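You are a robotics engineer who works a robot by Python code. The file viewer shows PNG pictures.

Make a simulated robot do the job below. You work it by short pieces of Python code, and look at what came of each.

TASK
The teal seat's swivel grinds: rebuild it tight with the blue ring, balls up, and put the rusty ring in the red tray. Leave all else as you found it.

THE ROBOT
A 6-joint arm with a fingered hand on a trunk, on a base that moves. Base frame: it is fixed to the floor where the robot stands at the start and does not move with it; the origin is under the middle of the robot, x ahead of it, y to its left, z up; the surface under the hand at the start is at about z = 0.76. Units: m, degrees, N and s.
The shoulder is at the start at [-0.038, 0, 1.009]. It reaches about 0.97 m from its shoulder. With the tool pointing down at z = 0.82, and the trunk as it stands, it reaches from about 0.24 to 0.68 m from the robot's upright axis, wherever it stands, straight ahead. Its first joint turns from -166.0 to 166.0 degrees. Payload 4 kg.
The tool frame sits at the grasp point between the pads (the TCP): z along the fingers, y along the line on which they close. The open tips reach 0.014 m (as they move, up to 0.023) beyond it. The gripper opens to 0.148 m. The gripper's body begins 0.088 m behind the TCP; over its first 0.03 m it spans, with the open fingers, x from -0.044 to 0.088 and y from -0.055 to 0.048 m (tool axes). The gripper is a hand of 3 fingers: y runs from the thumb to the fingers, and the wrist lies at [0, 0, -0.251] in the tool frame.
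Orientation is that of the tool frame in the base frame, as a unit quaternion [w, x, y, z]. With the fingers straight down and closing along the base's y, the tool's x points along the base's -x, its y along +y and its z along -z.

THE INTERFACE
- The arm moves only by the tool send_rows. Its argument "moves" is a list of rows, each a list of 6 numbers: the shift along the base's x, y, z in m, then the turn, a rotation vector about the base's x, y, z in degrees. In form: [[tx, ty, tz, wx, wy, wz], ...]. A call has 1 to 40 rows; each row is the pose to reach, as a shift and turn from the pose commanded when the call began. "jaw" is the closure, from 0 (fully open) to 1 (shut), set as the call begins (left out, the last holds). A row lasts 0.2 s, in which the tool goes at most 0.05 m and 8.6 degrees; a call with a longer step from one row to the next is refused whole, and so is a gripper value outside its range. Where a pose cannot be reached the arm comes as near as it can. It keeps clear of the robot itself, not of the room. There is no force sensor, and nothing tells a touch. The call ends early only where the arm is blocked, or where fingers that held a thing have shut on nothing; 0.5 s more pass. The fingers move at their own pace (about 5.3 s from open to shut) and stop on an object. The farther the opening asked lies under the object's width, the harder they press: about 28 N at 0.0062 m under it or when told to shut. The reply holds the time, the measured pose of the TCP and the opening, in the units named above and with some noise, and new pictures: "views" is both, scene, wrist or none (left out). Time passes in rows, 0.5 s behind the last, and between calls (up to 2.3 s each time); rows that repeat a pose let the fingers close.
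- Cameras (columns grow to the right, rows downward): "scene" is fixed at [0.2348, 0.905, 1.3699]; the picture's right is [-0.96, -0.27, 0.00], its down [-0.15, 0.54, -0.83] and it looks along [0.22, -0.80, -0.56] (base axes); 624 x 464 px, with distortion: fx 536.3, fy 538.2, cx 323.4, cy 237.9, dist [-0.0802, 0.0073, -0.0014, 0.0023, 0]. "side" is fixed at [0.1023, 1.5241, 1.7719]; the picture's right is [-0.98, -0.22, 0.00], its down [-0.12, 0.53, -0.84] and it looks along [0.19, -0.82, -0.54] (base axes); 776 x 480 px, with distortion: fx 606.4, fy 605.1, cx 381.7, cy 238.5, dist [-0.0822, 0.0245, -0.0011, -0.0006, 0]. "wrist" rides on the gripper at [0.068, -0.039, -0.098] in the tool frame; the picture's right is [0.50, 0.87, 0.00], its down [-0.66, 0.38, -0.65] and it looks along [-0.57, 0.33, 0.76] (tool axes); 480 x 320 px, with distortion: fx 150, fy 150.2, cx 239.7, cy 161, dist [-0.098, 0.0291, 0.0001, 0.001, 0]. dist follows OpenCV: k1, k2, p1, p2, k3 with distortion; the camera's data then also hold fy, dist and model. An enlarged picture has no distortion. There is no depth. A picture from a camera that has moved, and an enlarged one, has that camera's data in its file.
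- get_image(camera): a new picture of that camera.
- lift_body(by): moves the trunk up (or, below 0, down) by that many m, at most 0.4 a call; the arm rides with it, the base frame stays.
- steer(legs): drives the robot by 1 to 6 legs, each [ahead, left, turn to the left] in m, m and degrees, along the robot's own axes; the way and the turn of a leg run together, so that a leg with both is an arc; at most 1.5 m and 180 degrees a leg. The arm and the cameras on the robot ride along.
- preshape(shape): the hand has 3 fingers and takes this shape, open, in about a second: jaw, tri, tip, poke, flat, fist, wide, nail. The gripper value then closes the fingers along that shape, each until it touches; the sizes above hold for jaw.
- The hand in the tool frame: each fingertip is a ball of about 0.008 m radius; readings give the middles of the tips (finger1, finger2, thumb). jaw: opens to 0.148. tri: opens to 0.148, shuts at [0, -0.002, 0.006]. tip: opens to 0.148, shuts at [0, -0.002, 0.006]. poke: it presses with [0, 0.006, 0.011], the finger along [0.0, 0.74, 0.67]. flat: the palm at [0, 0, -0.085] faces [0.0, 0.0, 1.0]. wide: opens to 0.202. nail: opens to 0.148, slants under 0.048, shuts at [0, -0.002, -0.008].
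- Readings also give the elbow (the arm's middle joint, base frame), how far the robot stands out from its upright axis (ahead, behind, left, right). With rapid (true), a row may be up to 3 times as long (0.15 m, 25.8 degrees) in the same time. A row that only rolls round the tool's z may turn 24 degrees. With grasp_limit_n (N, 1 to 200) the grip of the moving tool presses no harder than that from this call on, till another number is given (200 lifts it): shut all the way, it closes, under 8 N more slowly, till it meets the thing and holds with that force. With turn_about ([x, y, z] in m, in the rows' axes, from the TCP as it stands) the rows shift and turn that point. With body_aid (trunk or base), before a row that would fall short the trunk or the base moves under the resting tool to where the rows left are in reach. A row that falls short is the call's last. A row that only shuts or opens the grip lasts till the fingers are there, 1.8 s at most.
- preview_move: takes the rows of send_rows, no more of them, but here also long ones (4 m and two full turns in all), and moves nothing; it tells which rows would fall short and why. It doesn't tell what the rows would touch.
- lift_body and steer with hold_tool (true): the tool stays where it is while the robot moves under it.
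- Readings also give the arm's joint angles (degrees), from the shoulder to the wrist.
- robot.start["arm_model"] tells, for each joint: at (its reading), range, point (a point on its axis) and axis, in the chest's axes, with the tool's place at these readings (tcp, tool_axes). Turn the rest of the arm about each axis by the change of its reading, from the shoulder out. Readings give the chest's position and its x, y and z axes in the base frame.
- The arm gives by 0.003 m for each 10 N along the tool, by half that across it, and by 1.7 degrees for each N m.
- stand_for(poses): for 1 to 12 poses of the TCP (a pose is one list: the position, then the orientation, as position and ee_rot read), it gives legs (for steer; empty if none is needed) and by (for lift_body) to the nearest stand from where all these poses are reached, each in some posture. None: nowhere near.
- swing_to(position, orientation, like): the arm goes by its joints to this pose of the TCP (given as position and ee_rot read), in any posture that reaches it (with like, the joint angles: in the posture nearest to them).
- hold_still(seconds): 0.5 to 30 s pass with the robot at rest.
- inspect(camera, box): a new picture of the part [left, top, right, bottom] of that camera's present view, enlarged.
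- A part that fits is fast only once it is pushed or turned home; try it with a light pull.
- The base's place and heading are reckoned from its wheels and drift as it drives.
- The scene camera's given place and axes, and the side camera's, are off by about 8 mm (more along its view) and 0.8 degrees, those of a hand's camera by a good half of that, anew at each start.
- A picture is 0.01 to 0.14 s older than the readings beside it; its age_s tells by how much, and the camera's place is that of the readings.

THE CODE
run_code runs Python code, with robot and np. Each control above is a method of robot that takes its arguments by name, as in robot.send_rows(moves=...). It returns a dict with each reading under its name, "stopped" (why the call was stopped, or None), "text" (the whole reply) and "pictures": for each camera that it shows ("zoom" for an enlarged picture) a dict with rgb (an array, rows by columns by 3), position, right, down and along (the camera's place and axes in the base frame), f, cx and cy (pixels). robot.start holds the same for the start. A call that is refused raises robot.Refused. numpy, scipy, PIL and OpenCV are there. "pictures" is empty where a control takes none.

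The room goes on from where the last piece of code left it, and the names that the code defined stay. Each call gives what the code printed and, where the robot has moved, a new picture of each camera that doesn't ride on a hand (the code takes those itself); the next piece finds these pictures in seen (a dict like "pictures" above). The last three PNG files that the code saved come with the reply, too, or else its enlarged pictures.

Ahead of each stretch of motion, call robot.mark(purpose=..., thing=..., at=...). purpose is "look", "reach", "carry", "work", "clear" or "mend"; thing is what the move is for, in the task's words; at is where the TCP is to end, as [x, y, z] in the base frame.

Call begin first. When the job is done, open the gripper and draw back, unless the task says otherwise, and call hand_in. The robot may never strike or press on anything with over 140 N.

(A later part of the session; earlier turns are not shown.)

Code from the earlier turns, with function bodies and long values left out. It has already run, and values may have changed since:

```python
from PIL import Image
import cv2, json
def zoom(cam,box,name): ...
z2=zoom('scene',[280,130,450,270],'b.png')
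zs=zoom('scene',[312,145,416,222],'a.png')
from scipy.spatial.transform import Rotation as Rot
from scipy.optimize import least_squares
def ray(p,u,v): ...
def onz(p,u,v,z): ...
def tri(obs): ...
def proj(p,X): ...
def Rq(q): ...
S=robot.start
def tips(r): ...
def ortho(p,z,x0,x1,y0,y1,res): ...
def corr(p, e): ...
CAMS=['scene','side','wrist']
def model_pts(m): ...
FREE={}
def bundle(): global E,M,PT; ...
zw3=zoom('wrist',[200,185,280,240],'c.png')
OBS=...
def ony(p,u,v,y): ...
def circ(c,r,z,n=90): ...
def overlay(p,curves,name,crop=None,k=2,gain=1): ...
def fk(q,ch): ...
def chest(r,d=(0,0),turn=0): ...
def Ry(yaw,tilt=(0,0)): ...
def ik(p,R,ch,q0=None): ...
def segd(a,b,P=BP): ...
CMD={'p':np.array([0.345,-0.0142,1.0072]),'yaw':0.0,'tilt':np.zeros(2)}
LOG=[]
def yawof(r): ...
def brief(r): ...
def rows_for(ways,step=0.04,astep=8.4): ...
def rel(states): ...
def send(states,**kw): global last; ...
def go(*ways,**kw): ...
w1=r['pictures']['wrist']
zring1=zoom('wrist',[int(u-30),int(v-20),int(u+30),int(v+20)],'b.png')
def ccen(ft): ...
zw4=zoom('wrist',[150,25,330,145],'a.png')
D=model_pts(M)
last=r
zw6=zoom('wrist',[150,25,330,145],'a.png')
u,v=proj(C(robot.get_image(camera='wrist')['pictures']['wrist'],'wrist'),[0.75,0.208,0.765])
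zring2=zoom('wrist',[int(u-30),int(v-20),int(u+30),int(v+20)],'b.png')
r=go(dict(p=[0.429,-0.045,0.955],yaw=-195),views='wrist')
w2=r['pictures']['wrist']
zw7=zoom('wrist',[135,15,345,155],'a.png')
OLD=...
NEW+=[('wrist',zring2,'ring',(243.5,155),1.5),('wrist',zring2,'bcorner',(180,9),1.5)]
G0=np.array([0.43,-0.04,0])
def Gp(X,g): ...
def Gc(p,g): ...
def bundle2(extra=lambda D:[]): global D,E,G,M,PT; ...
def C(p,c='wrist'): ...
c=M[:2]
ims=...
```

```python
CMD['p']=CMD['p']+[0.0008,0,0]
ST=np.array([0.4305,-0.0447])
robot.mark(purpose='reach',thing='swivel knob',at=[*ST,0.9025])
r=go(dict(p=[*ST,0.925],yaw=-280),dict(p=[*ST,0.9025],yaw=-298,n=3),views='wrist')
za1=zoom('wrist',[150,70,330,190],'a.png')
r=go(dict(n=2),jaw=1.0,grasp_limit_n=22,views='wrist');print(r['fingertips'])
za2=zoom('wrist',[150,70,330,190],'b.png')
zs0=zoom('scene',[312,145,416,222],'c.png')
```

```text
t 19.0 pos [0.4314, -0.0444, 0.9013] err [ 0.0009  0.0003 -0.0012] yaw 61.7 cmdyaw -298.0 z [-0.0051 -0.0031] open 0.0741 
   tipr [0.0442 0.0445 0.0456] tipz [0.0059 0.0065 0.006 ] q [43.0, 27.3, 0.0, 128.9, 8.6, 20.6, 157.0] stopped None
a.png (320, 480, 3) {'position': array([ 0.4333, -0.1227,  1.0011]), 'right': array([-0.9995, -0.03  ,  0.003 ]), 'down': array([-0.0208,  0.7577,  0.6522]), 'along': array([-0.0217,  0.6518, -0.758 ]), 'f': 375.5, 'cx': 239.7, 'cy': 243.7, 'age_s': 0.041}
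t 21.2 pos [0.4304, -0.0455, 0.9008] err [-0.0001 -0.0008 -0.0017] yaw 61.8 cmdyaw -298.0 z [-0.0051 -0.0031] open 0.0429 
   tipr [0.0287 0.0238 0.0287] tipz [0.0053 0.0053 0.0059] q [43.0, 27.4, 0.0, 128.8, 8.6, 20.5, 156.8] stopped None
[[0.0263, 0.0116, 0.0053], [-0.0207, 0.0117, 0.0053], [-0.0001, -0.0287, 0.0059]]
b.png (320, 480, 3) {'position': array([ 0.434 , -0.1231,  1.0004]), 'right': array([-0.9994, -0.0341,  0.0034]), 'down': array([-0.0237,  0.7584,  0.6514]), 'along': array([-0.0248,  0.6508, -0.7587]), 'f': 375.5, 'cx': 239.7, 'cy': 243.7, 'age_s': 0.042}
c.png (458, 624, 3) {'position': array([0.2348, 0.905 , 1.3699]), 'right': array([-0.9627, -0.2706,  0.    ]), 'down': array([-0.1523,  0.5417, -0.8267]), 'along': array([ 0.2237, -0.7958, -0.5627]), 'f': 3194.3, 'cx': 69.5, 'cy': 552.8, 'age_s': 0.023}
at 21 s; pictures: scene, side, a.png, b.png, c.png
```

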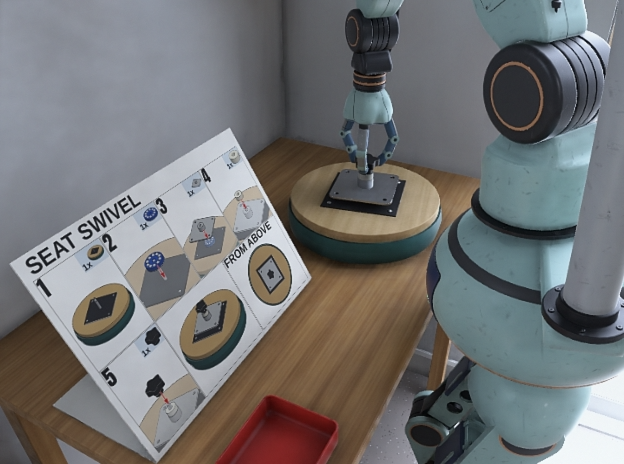

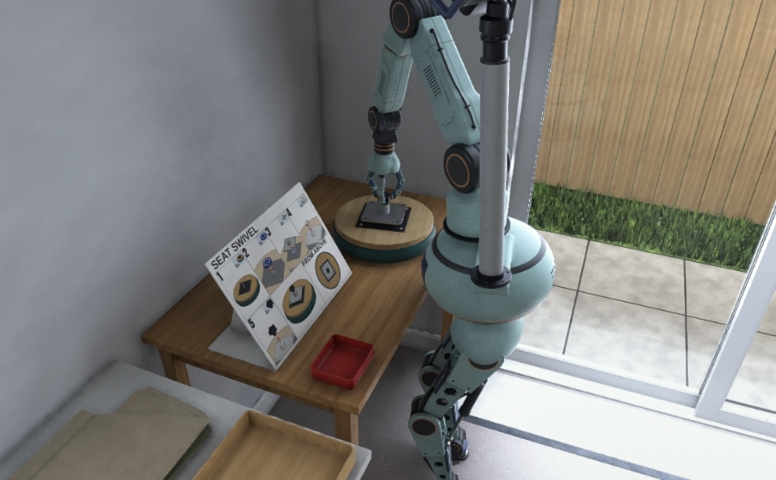

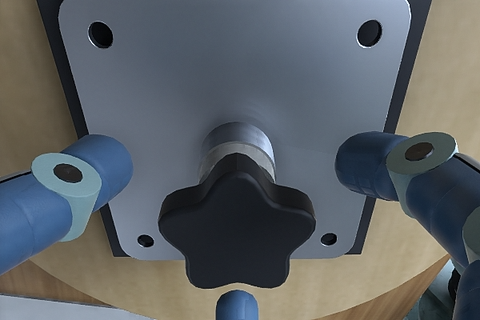

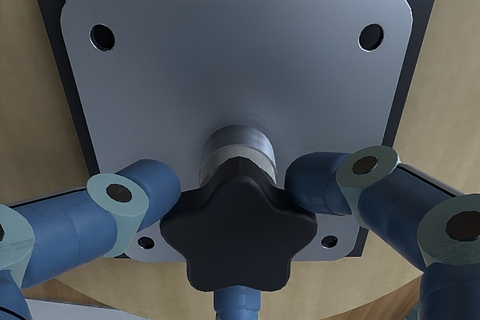

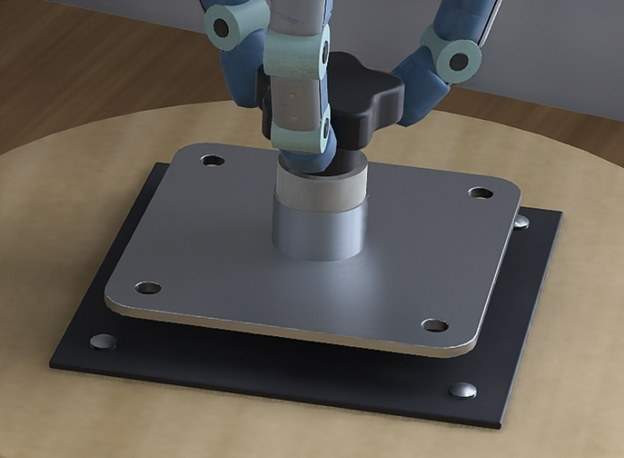

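```python
robot.mark(purpose='work',thing='swivel knob',at=[*ST,0.9025])
r=go(dict(yaw=-282,astep=8),dict(yaw=-202,astep=16),views='wrist');print(r['fingertips'])
za3=zoom('wrist',[150,70,330,190],'b.png')
zs1=zoom('scene',[312,145,416,222],'c.png')
```

```text
t 23.0 pos [0.4321, -0.0453, 0.9004] err [ 0.0016 -0.0006 -0.0021] yaw 158.0 cmdyaw -202.0 z [ 0.0032 -0.0047] open 0.0432 
   tipr [0.0268 0.0259 0.0287] tipz [0.0052 0.0046 0.0059] q [43.0, 27.2, 0.0, 129.2, 9.1, 20.1, 60.3] stopped None
[[0.0234, 0.0131, 0.0052], [-0.023, 0.012, 0.0046], [-0.0001, -0.0287, 0.0059]]
b.png (320, 480, 3) {'position': array([ 0.5088, -0.0339,  0.9991]), 'right': array([ 0.1371, -0.9905,  0.0055]), 'down': array([-0.7497, -0.1001,  0.6542]), 'along': array([-0.6475, -0.0938, -0.7563]), 'f': 375.5, 'cx': 239.7, 'cy': 243.7, 'age_s': 0.043}
c.png (458, 624, 3) {'position': array([0.2348, 0.905 , 1.3699]), 'right': array([-0.9627, -0.2706,  0.    ]), 'down': array([-0.1523,  0.5417, -0.8267]), 'along': array([ 0.2237, -0.7958, -0.5627]), 'f': 3194.3, 'cx': 69.5, 'cy': 552.8, 'age_s': 0.024}
at 23 s; pictures: scene, side, b.png, c.png
```

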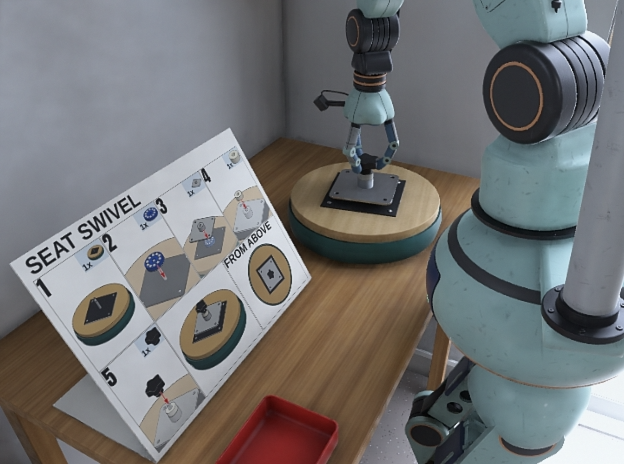

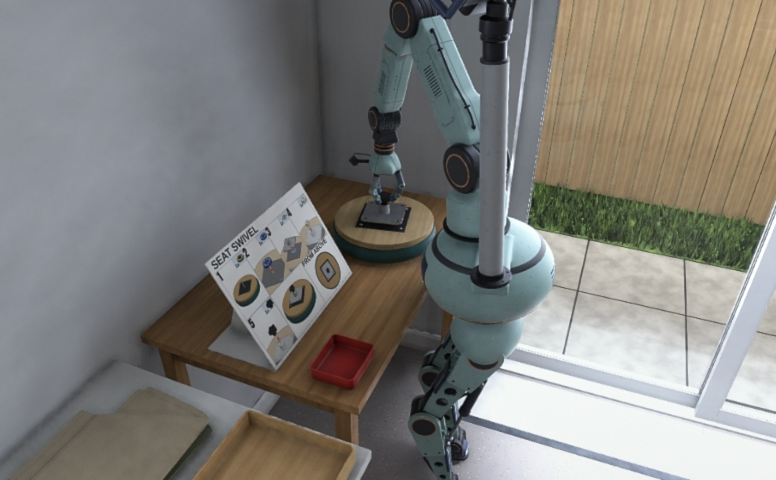

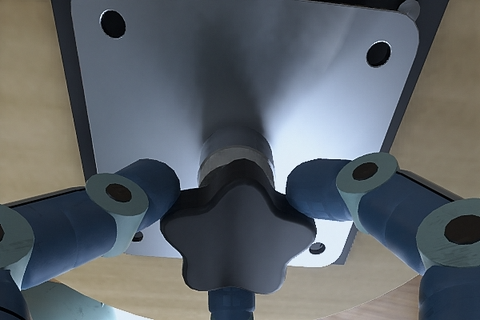

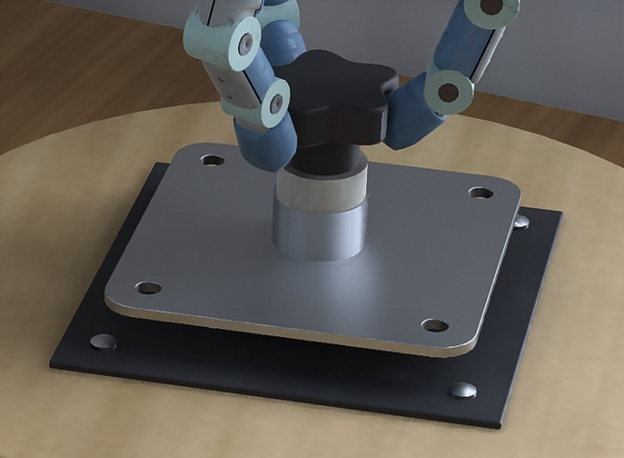

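```python
r=go(dict(p=[*ST,0.9065],yaw=24,astep=19),rapid=True,views='wrist');print(r['fingertips'])
za4=zoom('wrist',[150,70,330,190],'b.png')
zs2=zoom('scene',[312,145,416,222],'c.png')
```

```text
t 25.9 pos [0.4302, -0.0461, 0.9027] err [-0.0003 -0.0014 -0.0038] yaw 24.1 cmdyaw 24.0 z [-0.0063  0.0007] open 0.0425 
   tipr [0.0279 0.0259 0.0287] tipz [0.0055 0.0046 0.0059] q [43.2, 27.2, 0.0, 128.6, 8.6, 21.1, -165.6] stopped None
[[0.0247, 0.013, 0.0055], [-0.023, 0.012, 0.0046], [-0.0001, -0.0287, 0.0059]]
b.png (320, 480, 3) {'position': array([ 0.3855, -0.1093,  1.0006]), 'right': array([-0.8095,  0.5871,  0.005 ]), 'down': array([0.4472, 0.6111, 0.6531]), 'along': array([ 0.3804,  0.5309, -0.7573]), 'f': 375.5, 'cx': 239.7, 'cy': 243.7, 'age_s': 0.028}
c.png (458, 624, 3) {'position': array([0.2348, 0.905 , 1.3699]), 'right': array([-0.9627, -0.2706,  0.    ]), 'down': array([-0.1523,  0.5417, -0.8267]), 'along': array([ 0.2237, -0.7958, -0.5627]), 'f': 3194.3, 'cx': 69.5, 'cy': 552.8, 'age_s': 0.042}
at 26 s; pictures: scene, side, b.png, c.png
```

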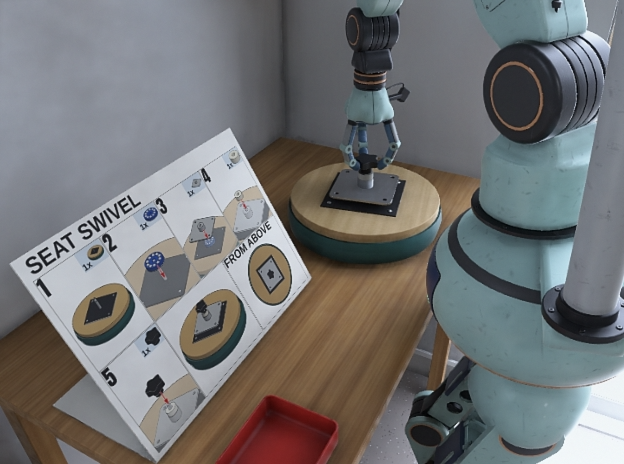

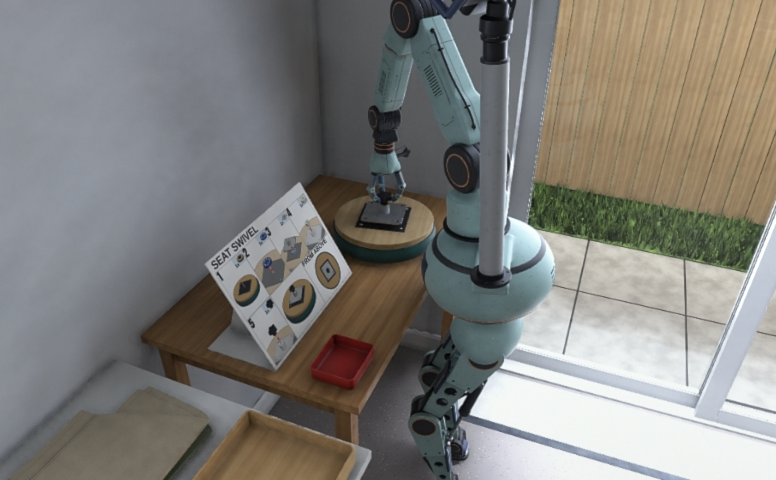

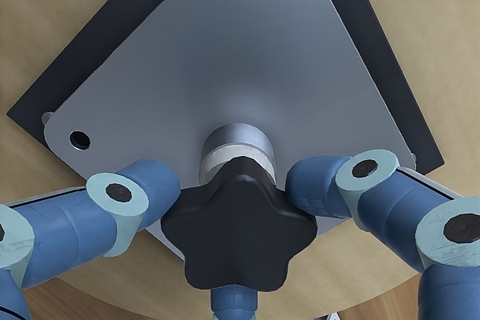

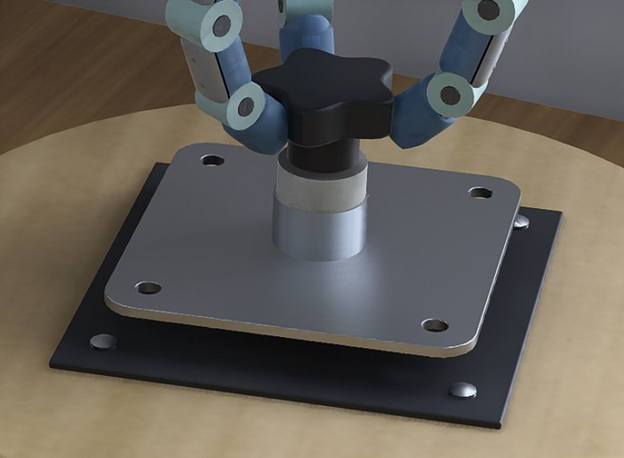

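```python
def stroke(z0,z1,y0=-312,y1=24):
    go(dict(n=1),dict(p=[*ST,z0],yaw=y0,astep=22.5),jaw=0.57,rapid=True)
    r=go(dict(n=1),dict(p=[*ST,z1],yaw=y1,astep=21),jaw=1.0,grasp_limit_n=15,rapid=True,views='wrist');print(r['fingertips'])
    return r
ST=np.array([0.4305,-0.0449])
r=stroke(0.9055,0.909)
za5=zoom('wrist',[150,70,330,190],'b.png')
zs3=zoom('scene',[312,145,416,222],'c.png')
```

```text
t 30.4 pos [0.4301, -0.0443, 0.9054] err [-0.0004  0.0006 -0.0001] yaw 47.9 cmdyaw -312.0 z [ 0.0008 -0.0018] open 0.0646 
   tipr [0.0402 0.0394 0.0406] tipz [0.0061 0.0064 0.0056] q [43.2, 26.8, 0.0, 128.9, 9.3, 20.9, 169.9] stopped None
t 35.4 pos [0.4313, -0.0443, 0.9057] err [ 0.0008  0.0006 -0.0033] yaw 24.0 cmdyaw 24.0 z [-0.0039 -0.0008] open 0.0426 
   tipr [0.0253 0.0294 0.0279] tipz [0.005  0.0045 0.0049] q [43.1, 26.7, 0.0, 128.6, 8.5, 21.7, -165.3] stopped None
[[0.0222, 0.0121, 0.005], [-0.0254, 0.0149, 0.0045], [0.0001, -0.0279, 0.0049]]
b.png (320, 480, 3) {'position': array([ 0.3854, -0.108 ,  1.0055]), 'right': array([-0.8106,  0.5857,  0.0065]), 'down': array([0.4472, 0.6117, 0.6525]), 'along': array([ 0.3783,  0.5318, -0.7577]), 'f': 375.5, 'cx': 239.7, 'cy': 243.7, 'age_s': 0.049}
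c.png (458, 624, 3) {'position': array([0.2348, 0.905 , 1.3699]), 'right': array([-0.9627, -0.2706,  0.    ]), 'down': array([-0.1523,  0.5417, -0.8267]), 'along': array([ 0.2237, -0.7958, -0.5627]), 'f': 3194.3, 'cx': 69.5, 'cy': 552.8, 'age_s': 0.03}
at 35 s; pictures: scene, side, b.png, c.png
```

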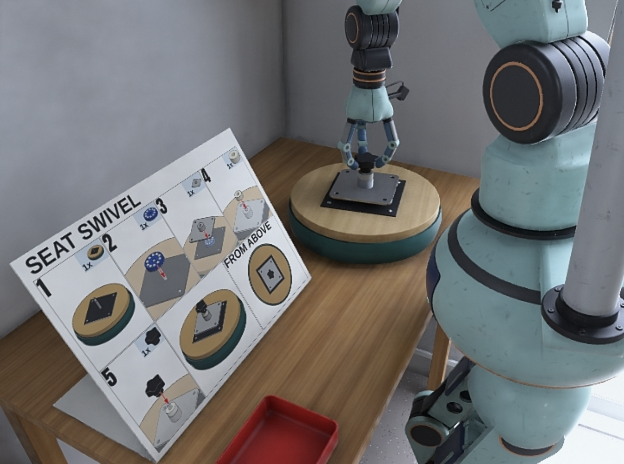

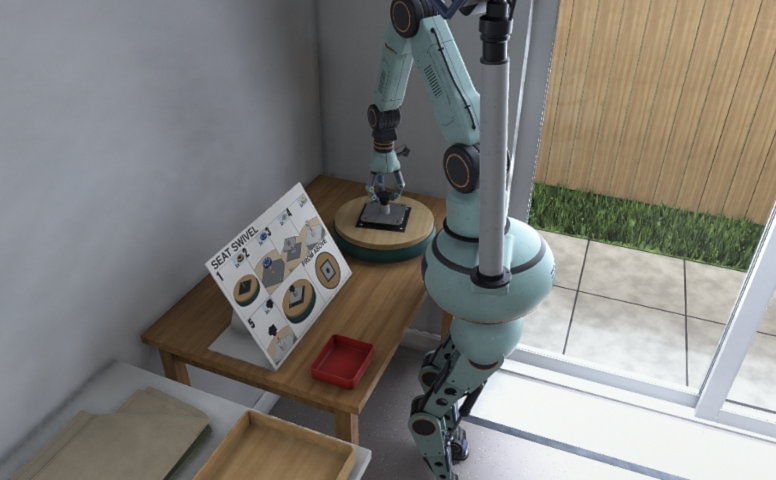

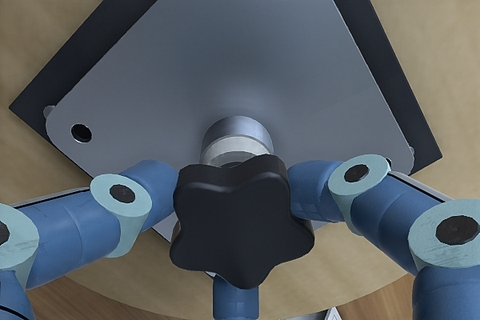

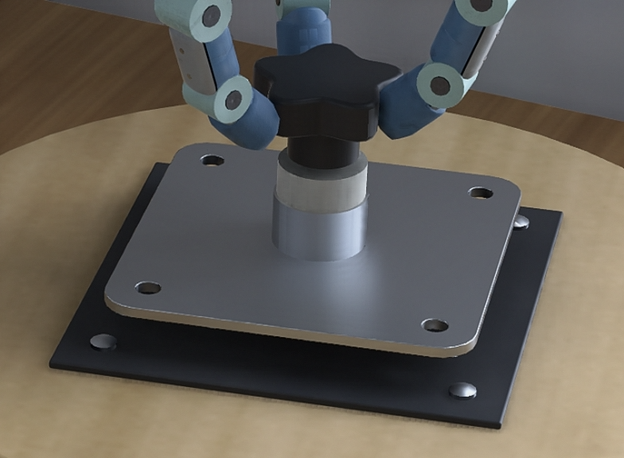

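```python
r=stroke(0.9065,0.9095)
za6=zoom('wrist',[150,70,330,190],'b.png')
zs4=zoom('scene',[312,145,416,222],'c.png')
def strip(ps,name,box=(240,20,420,230),k=3,gain=1.6):
    Image.fromarray(np.hstack([cv2.resize(np.clip(p['rgb'][box[1]:box[3],box[0]:box[2]]*float(gain),0,255).astype('u1'),None,fx=k,fy=k,interpolation=cv2.INTER_CUBIC) for p in ps])).save(name)
strip([zs,zs2,zs3,zs4],'a.png',(270,120,380,220))
```

```text
t 39.7 pos [0.4287, -0.0459, 0.9057] err [-0.0018 -0.001  -0.0008] yaw 47.9 cmdyaw -312.0 z [-0.0026  0.001 ] open 0.0644 
   tipr [0.0387 0.0406 0.0391] tipz [0.0059 0.0057 0.0057] q [43.3, 26.7, 0.0, 128.7, 9.1, 21.4, 170.1] stopped None
t 45.0 pos [0.4293, -0.045, 0.9089] err [-0.0012 -0.0001 -0.0006] yaw 24.2 cmdyaw 24.0 z [-0.0052  0.005 ] open 0.0413 
   tipr [0.0304 0.0293 0.0241] tipz [0.0061 0.0049 0.0053] q [43.2, 26.5, 0.0, 128.7, 8.7, 21.8, -165.8] stopped None
[[0.0267, 0.0145, 0.0061], [-0.026, 0.0136, 0.0049], [-0.0004, -0.0241, 0.0053]]
b.png (320, 480, 3) {'position': array([ 0.384 , -0.1079,  1.0059]), 'right': array([-0.8114,  0.5845,  0.0057]), 'down': array([0.4457, 0.6123, 0.653 ]), 'along': array([ 0.3782,  0.5325, -0.7573]), 'f': 375.5, 'cx': 239.7, 'cy': 243.7, 'age_s': 0.036}
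c.png (458, 624, 3) {'position': array([0.2348, 0.905 , 1.3699]), 'right': array([-0.9627, -0.2706,  0.    ]), 'down': array([-0.1523,  0.5417, -0.8267]), 'along': array([ 0.2237, -0.7958, -0.5627]), 'f': 3194.3, 'cx': 69.5, 'cy': 552.8, 'age_s': 0.017}
at 45 s; pictures: scene, side, b.png, c.png, a.png
```

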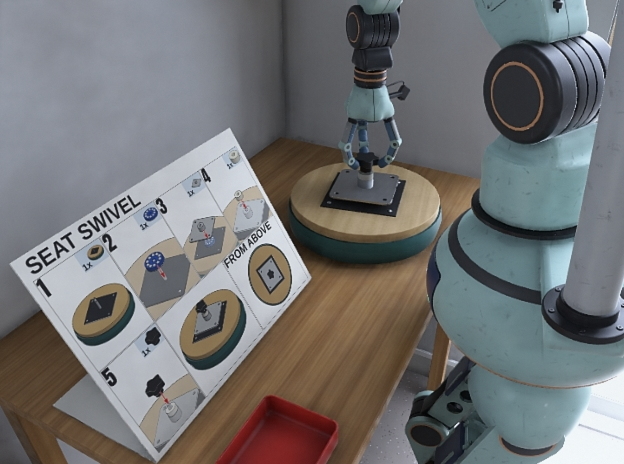

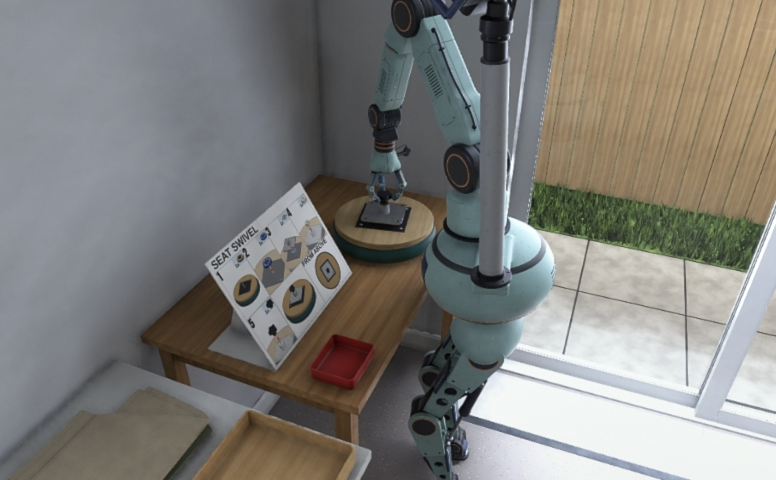

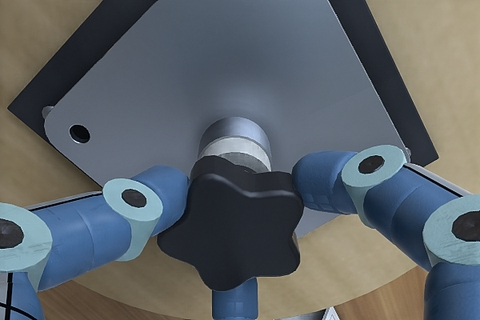

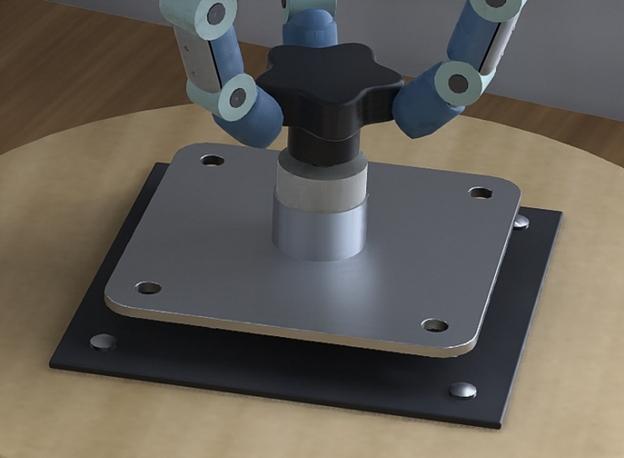

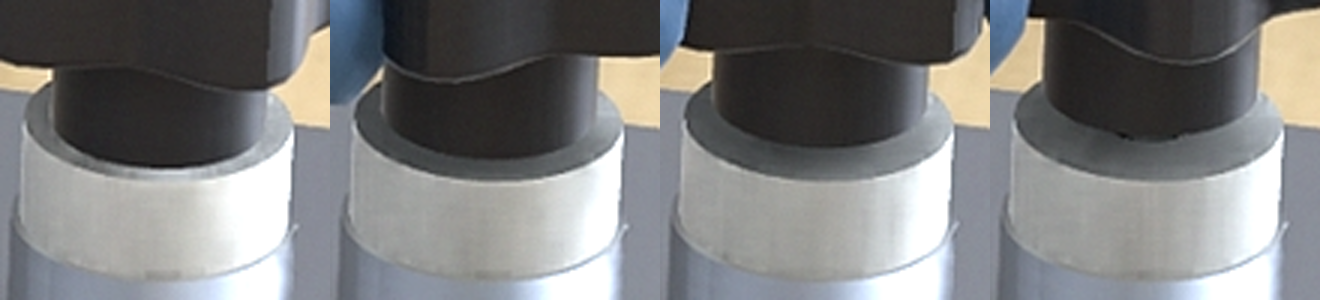

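```python
r=go(dict(p=[*ST,0.9125],n=2),views='wrist');print(r['fingertips'])
za7=zoom('wrist',[150,70,330,190],'b.png')
zs5=zoom('scene',[312,145,416,222],'c.png')
strip([zs,zs3,zs4,zs5],'a.png',(270,120,380,220))
```

```text
t 45.7 pos [0.4294, -0.0443, 0.909] err [-0.0011  0.0006 -0.0035] yaw 24.2 cmdyaw 24.0 z [-0.0071  0.0046] open 0.041 
   tipr [0.0304 0.0297 0.0241] tipz [0.0061 0.0049 0.0053] q [43.2, 26.4, 0.0, 128.7, 8.6, 22.0, -165.6] stopped None
[[0.0267, 0.0145, 0.0061], [-0.0266, 0.0132, 0.0049], [-0.0004, -0.0241, 0.0053]]
b.png (320, 480, 3) {'position': array([ 0.3847, -0.1089,  1.0072]), 'right': array([-0.8118,  0.5839,  0.0073]), 'down': array([0.4457, 0.6114, 0.6539]), 'along': array([ 0.3773,  0.5341, -0.7565]), 'f': 375.5, 'cx': 239.7, 'cy': 243.7, 'age_s': 0.02}
c.png (458, 624, 3) {'position': array([0.2348, 0.905 , 1.3699]), 'right': array([-0.9627, -0.2706,  0.    ]), 'down': array([-0.1523,  0.5417, -0.8267]), 'along': array([ 0.2237, -0.7958, -0.5627]), 'f': 3194.3, 'cx': 69.5, 'cy': 552.8, 'age_s': 0.034}
at 46 s; pictures: scene, side, b.png, c.png, a.png
```

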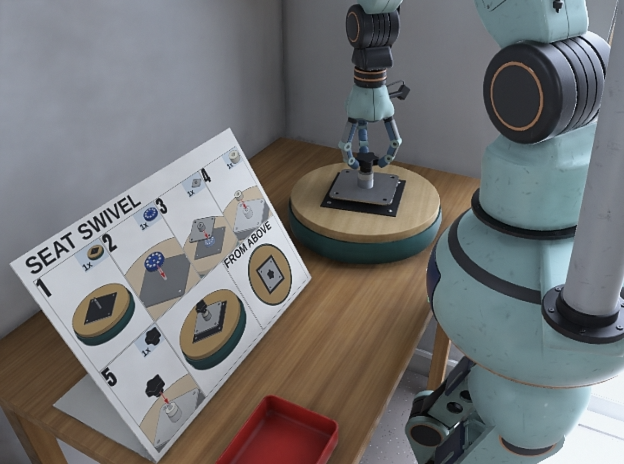

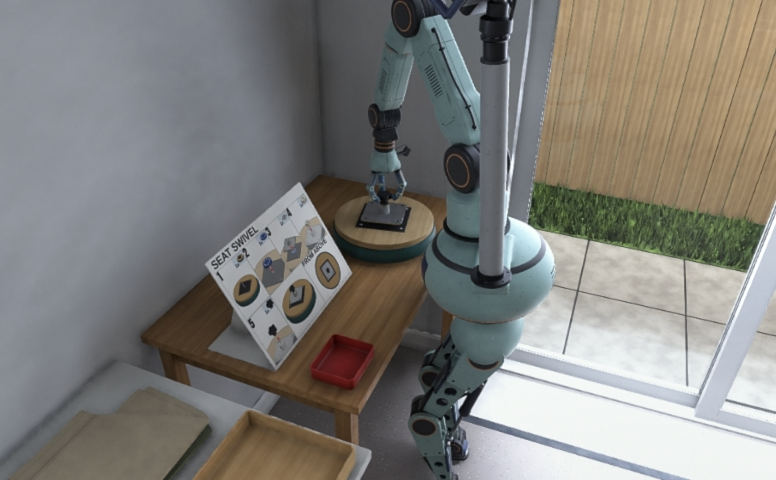

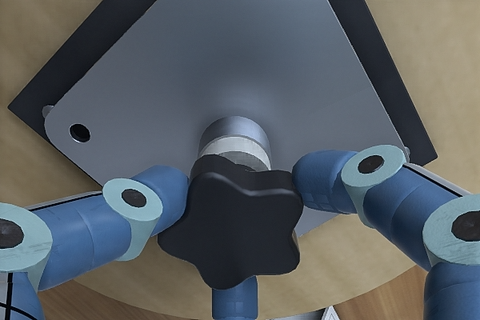

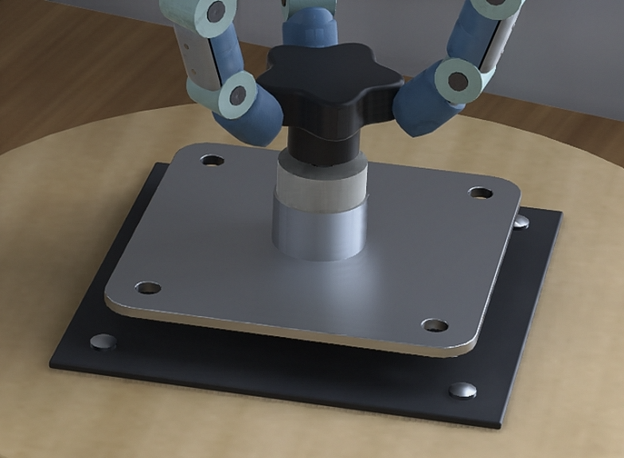

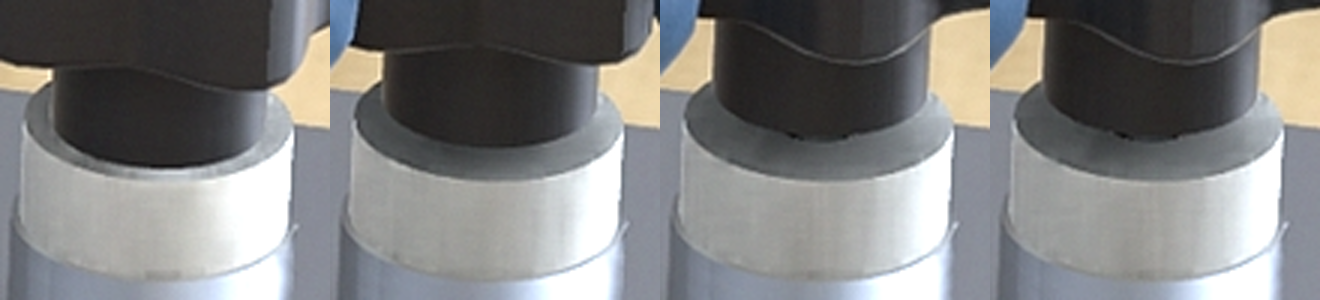

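```python
r=stroke(0.907,0.9125)
za8=zoom('wrist',[150,70,330,190],'b.png')
zs6=zoom('scene',[312,145,416,222],'c.png')
strip([zs,zs3,zs5,zs6],'a.png',(270,120,380,220))
```

```text
t 50.0 pos [0.4313, -0.0441, 0.9078] err [0.0008 0.0008 0.0008] yaw 47.9 cmdyaw -312.0 z [ 0.0026 -0.001 ] open 0.0645 
   tipr [0.0395 0.0406 0.0412] tipz [0.0065 0.0058 0.0058] q [43.2, 26.5, 0.0, 128.9, 9.1, 21.2, 170.3] stopped None
t 55.2 pos [0.43, -0.0453, 0.9088] err [-0.0005 -0.0004 -0.0037] yaw 24.0 cmdyaw 24.0 z [-0.0043  0.0011] open 0.043 
   tipr [0.029  0.0244 0.03  ] tipz [0.006  0.0048 0.0049] q [43.1, 26.3, 0.0, 128.6, 8.1, 22.0, -164.8] stopped None
[[0.0255, 0.0139, 0.006], [-0.0209, 0.0125, 0.0048], [-0.0002, -0.03, 0.0049]]
b.png (320, 480, 3) {'position': array([ 0.385 , -0.1095,  1.0067]), 'right': array([-0.8092,  0.5875,  0.0046]), 'down': array([0.4479, 0.6118, 0.6519]), 'along': array([ 0.3801,  0.5296, -0.7583]), 'f': 375.5, 'cx': 239.7, 'cy': 243.7, 'age_s': 0.024}
c.png (458, 624, 3) {'position': array([0.2348, 0.905 , 1.3699]), 'right': array([-0.9627, -0.2706,  0.    ]), 'down': array([-0.1523,  0.5417, -0.8267]), 'along': array([ 0.2237, -0.7958, -0.5627]), 'f': 3194.3, 'cx': 69.5, 'cy': 552.8, 'age_s': 0.039}
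at 55 s; pictures: scene, side, b.png, c.png, a.png
```

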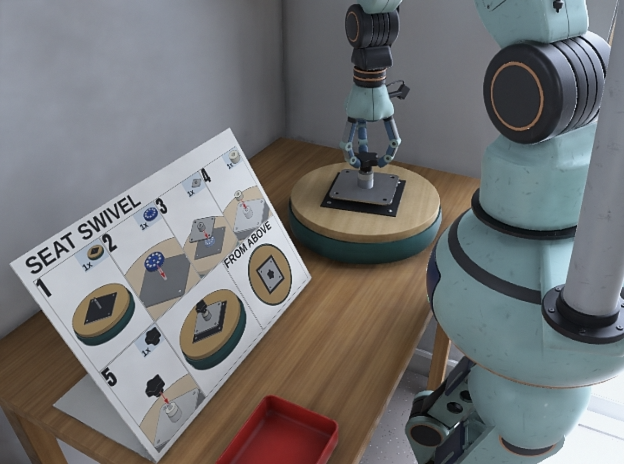

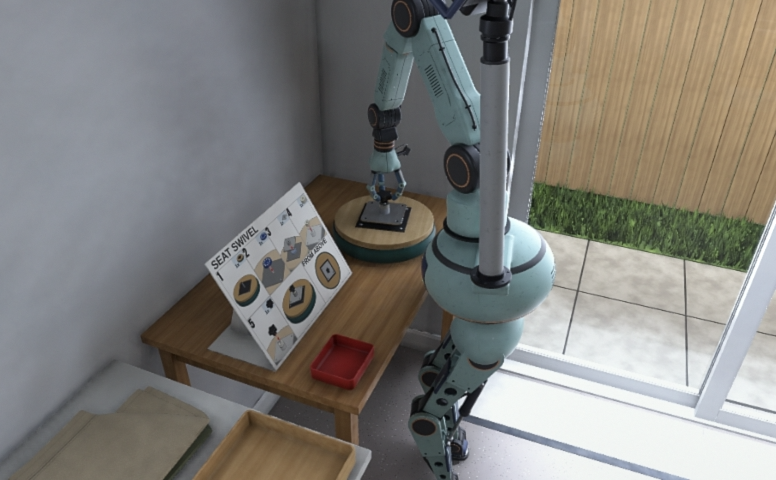

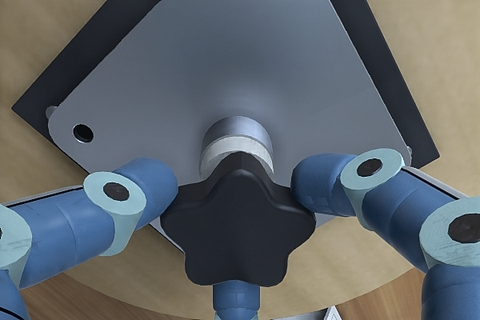

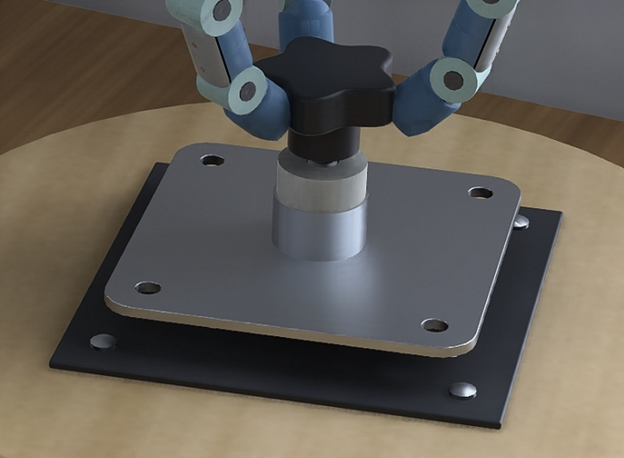

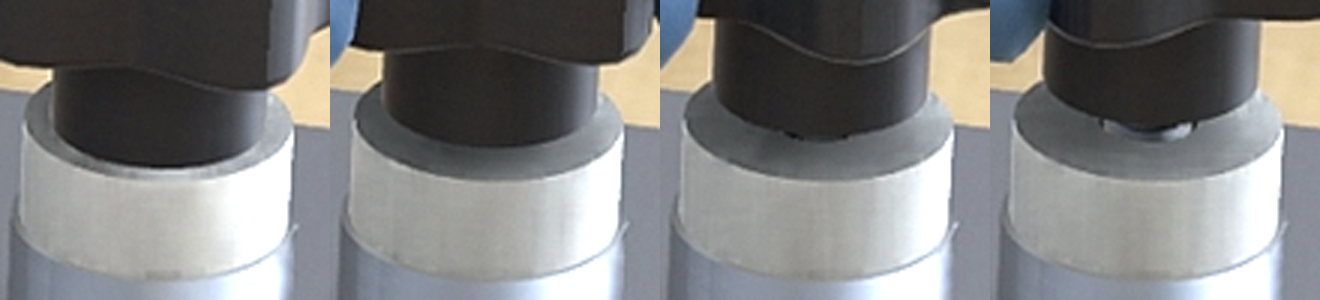

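```python
r=stroke(0.9085,0.914)
za9=zoom('wrist',[150,70,330,190],'b.png')
zs7=zoom('scene',[312,145,416,222],'c.png')
strip([zs,zs5,zs6,zs7],'a.png',(270,120,380,220))
```

```text
t 59.5 pos [0.4302, -0.0448, 0.9085] err [-0.0003  0.0001  0.    ] yaw 47.8 cmdyaw -312.0 z [ 0.0006 -0.0063] open 0.0638 
   tipr [0.0399 0.0401 0.0402] tipz [0.0059 0.0063 0.006 ] q [43.1, 26.2, 0.0, 129.0, 8.6, 21.3, 170.7] stopped None
t 64.4 pos [0.4313, -0.0449, 0.914] err [0.0008 0.     0.    ] yaw 24.1 cmdyaw 24.0 z [0.0015 0.0024] open 0.04 
   tipr [0.0276 0.0273 0.0261] tipz [0.0061 0.0044 0.0054] q [43.3, 25.6, 0.0, 128.7, 9.2, 22.3, -166.1] stopped None
[[0.0238, 0.014, 0.0061], [-0.0229, 0.0149, 0.0044], [-0.0001, -0.0261, 0.0054]]
b.png (320, 480, 3) {'position': array([ 0.3873, -0.1076,  1.0123]), 'right': array([-0.8101,  0.5864, -0.0017]), 'down': array([0.442 , 0.6125, 0.6552]), 'along': array([ 0.3852,  0.53  , -0.7554]), 'f': 375.5, 'cx': 239.7, 'cy': 243.7, 'age_s': 0.045}
c.png (458, 624, 3) {'position': array([0.2348, 0.905 , 1.3699]), 'right': array([-0.9627, -0.2706,  0.    ]), 'down': array([-0.1523,  0.5417, -0.8267]), 'along': array([ 0.2237, -0.7958, -0.5627]), 'f': 3194.3, 'cx': 69.5, 'cy': 552.8, 'age_s': 0.026}
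at 64 s; pictures: scene, side, b.png, c.png, a.png
```

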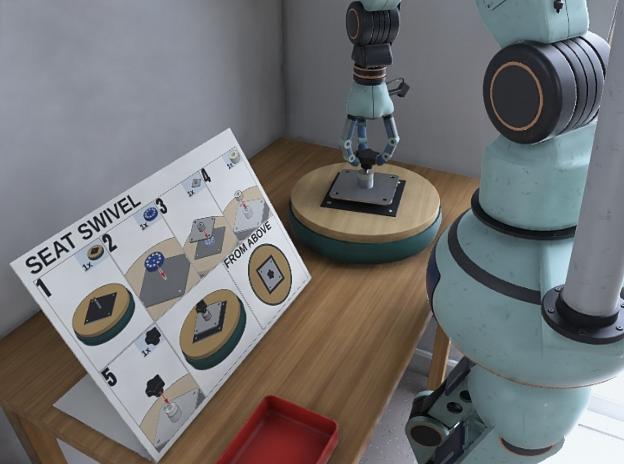

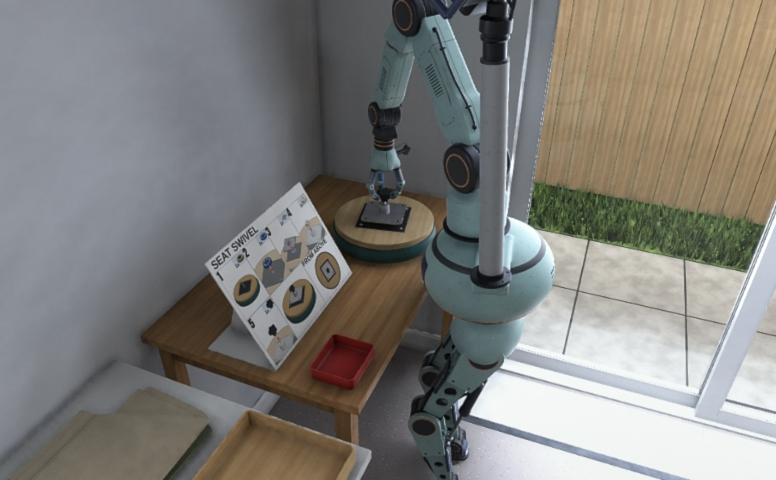

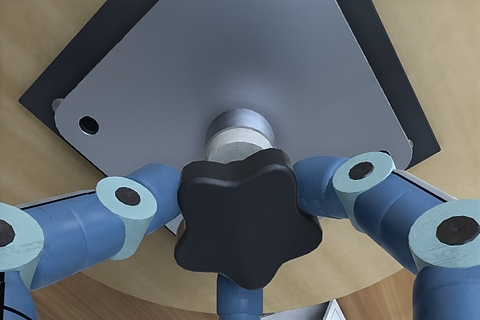

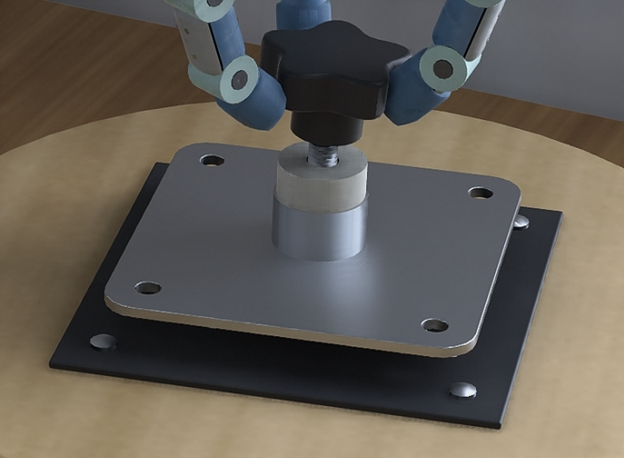

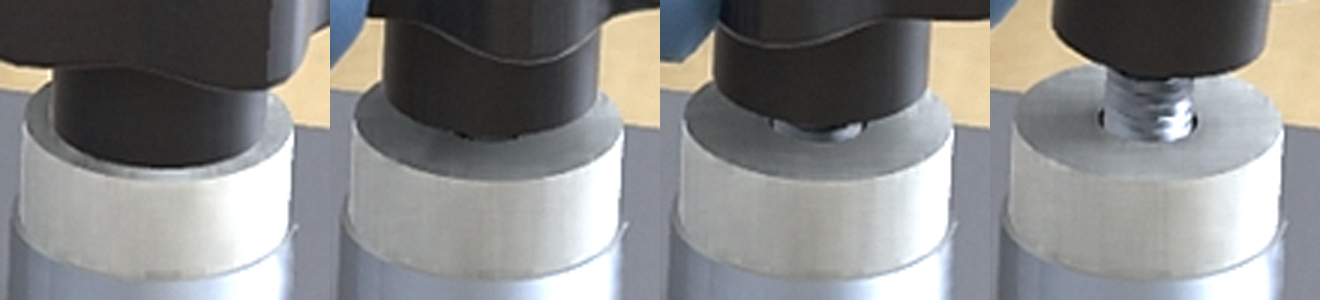

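```python
zq=zoom('scene',[380,200,410,222],'a.png')
def tool_pic(p,r):
    # wrist picture expressed in the tool frame (nominal mount + fitted error)
    q=dict(p);q['position']=WM['position'];q['right'],q['down'],q['along']=WM['B'].T
    return corr(q,E['wrist'])
# nominal mount from averaged readings
Ps=[];Bs=[]
for p,rr in((S['pictures']['wrist'],S),(w1,LOG[0][1]),(w2,LOG[1][1]),(last['pictures']['wrist'],last)):
    R=Rq(rr['ee_rot']);Ps.append(R.T@(p['position']-rr['position']));Bs.append(R.T@np.stack([p['right'],p['down'],p['along']],1))
print(np.array(Ps));print(Bs[0],Bs[-1])
WM={'position':np.mean(Ps,0),'B':np.mean(Bs,0)}
c=ST
overlay(C(z2,'scene'),[circ(c,0.157,0.825,120)],'b.png')
ims=[ortho(C(p,n),0.9145,c[0]-.04,c[0]+.04,c[1]-.04,c[1]+.04,0.0002)[:400,:400].copy() for p,n in((zs7,'scene'),(za9,'wrist'))]
for im in ims:cv2.circle(im,(200,200),125,(127,0,0),1)
Image.fromarray(np.clip(np.hstack(ims)*2.0,0,255).astype('u1')).save('c.png')
```

```text
a.png (458, 624, 3) {'position': array([0.2348, 0.905 , 1.3699]), 'right': array([-0.9627, -0.2706,  0.    ]), 'down': array([-0.1523,  0.5417, -0.8267]), 'along': array([ 0.2237, -0.7958, -0.5627]), 'f': 7834.8, 'cx': -734.9, 'cy': 621.4, 'age_s': 0.026}
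[[ 0.0666 -0.0391 -0.0996]
 [ 0.0659 -0.039  -0.098 ]
 [ 0.0695 -0.0403 -0.098 ]
 [ 0.0656 -0.0391 -0.0985]]
[[ 0.5022 -0.6555 -0.5639]
 [ 0.8647  0.3811  0.3271]
 [ 0.0005 -0.652   0.7582]] [[ 0.4997 -0.6553 -0.5664]
 [ 0.8663  0.3793  0.3251]
 [ 0.0018 -0.6531  0.7572]]
at 64 s; pictures: a.png, b.png, c.png
```

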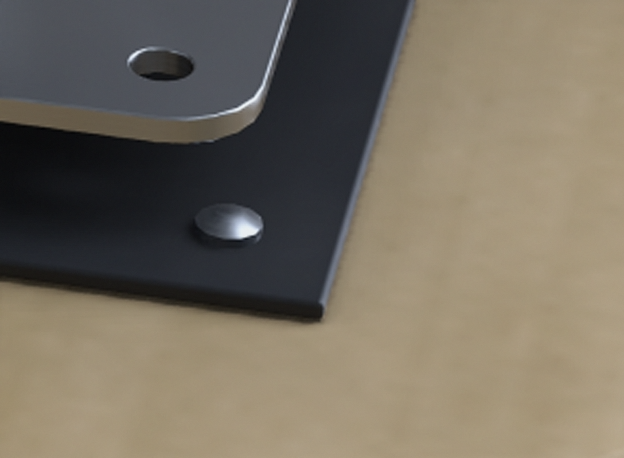

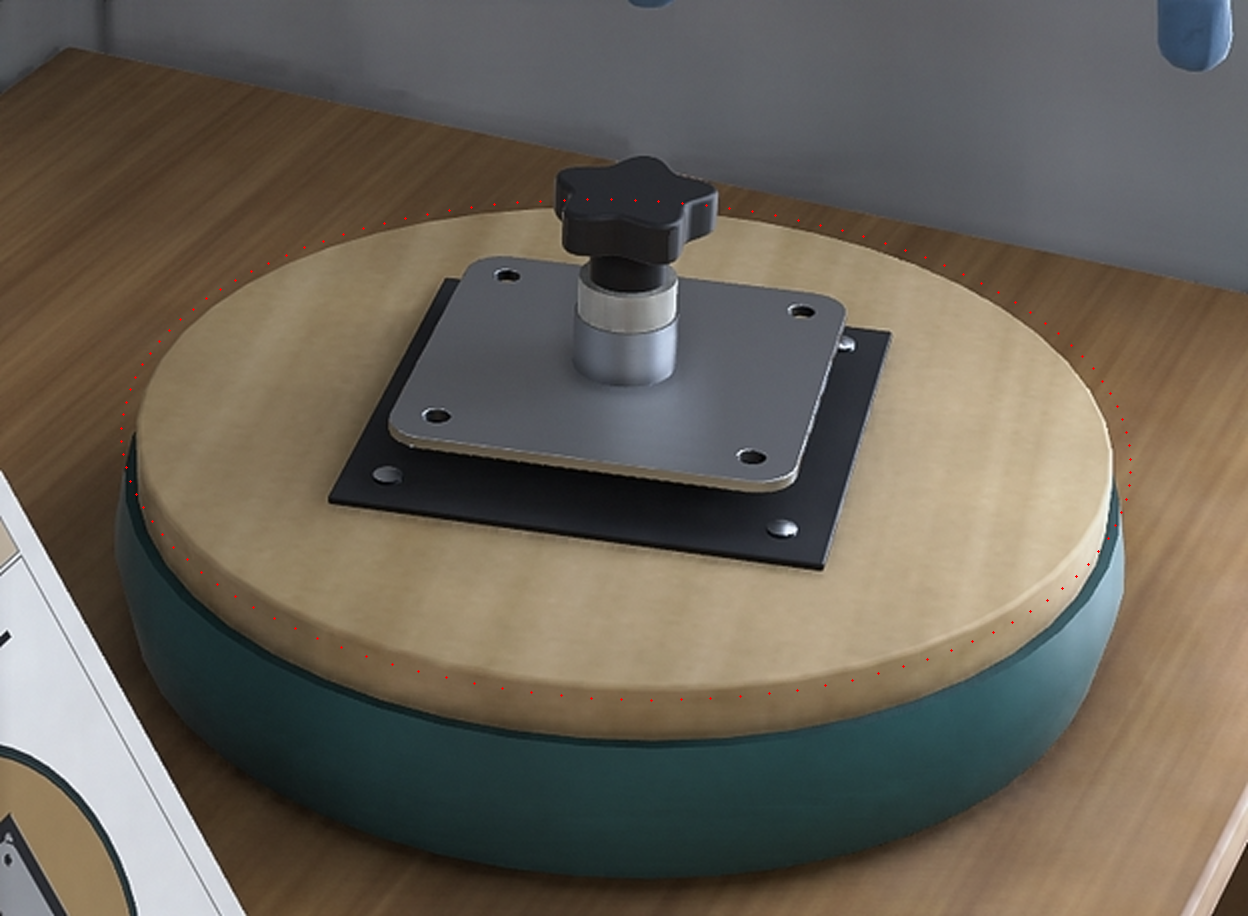

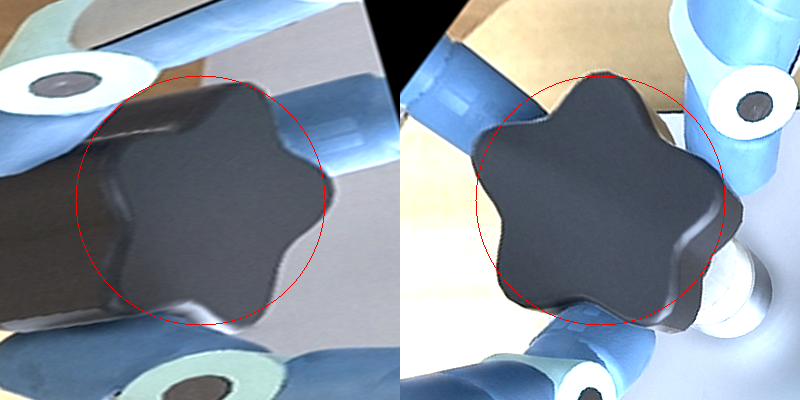

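```python
WM['position']=np.array([0.0676,-0.039,-0.098])
KN=np.array([0.434,-0.157])
robot.mark(purpose='carry',thing='swivel knob',at=[*KN,0.8515])
r=go(dict(p=[*ST,0.930],n=2),dict(p=[0.431,-0.065,0.936]),dict(p=[0.433,-0.125,0.92],n=2),dict(p=[0.434,-0.152,0.895]),dict(p=[*KN,0.865],n=2),dict(p=[*KN,0.8515],n=3),views='wrist');print(r['fingertips'])
zk1=zoom('wrist',[150,70,330,190],'b.png')
zk2=zoom('scene',[322,135,426,212],'c.png')
```

```text
t 67.1 pos [0.4347, -0.1572, 0.8522] err [ 0.0007 -0.0002  0.0007] yaw 23.7 cmdyaw 24.0 z [-0.0129 -0.0068] open 0.0407 
   tipr [0.0276 0.0271 0.0261] tipz [0.0061 0.0056 0.0054] q [52.0, 41.6, 0.0, 111.1, 7.2, 24.7, -172.5] stopped None
[[0.0238, 0.014, 0.0061], [-0.0229, 0.0144, 0.0056], [-0.0001, -0.0261, 0.0054]]
b.png (320, 480, 3) {'position': array([ 0.3893, -0.2192,  0.9517]), 'right': array([-0.8042,  0.5944,  0.0047]), 'down': array([0.4571, 0.6134, 0.6442]), 'along': array([ 0.38  ,  0.5202, -0.7649]), 'f': 375.5, 'cx': 239.7, 'cy': 243.7, 'age_s': 0.046}
c.png (458, 624, 3) {'position': array([0.2348, 0.905 , 1.3699]), 'right': array([-0.9627, -0.2706,  0.    ]), 'down': array([-0.1523,  0.5417, -0.8267]), 'along': array([ 0.2237, -0.7958, -0.5627]), 'f': 3187.0, 'cx': 10.4, 'cy': 611.7, 'age_s': 0.027}
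at 67 s; pictures: scene, side, b.png, c.png
```

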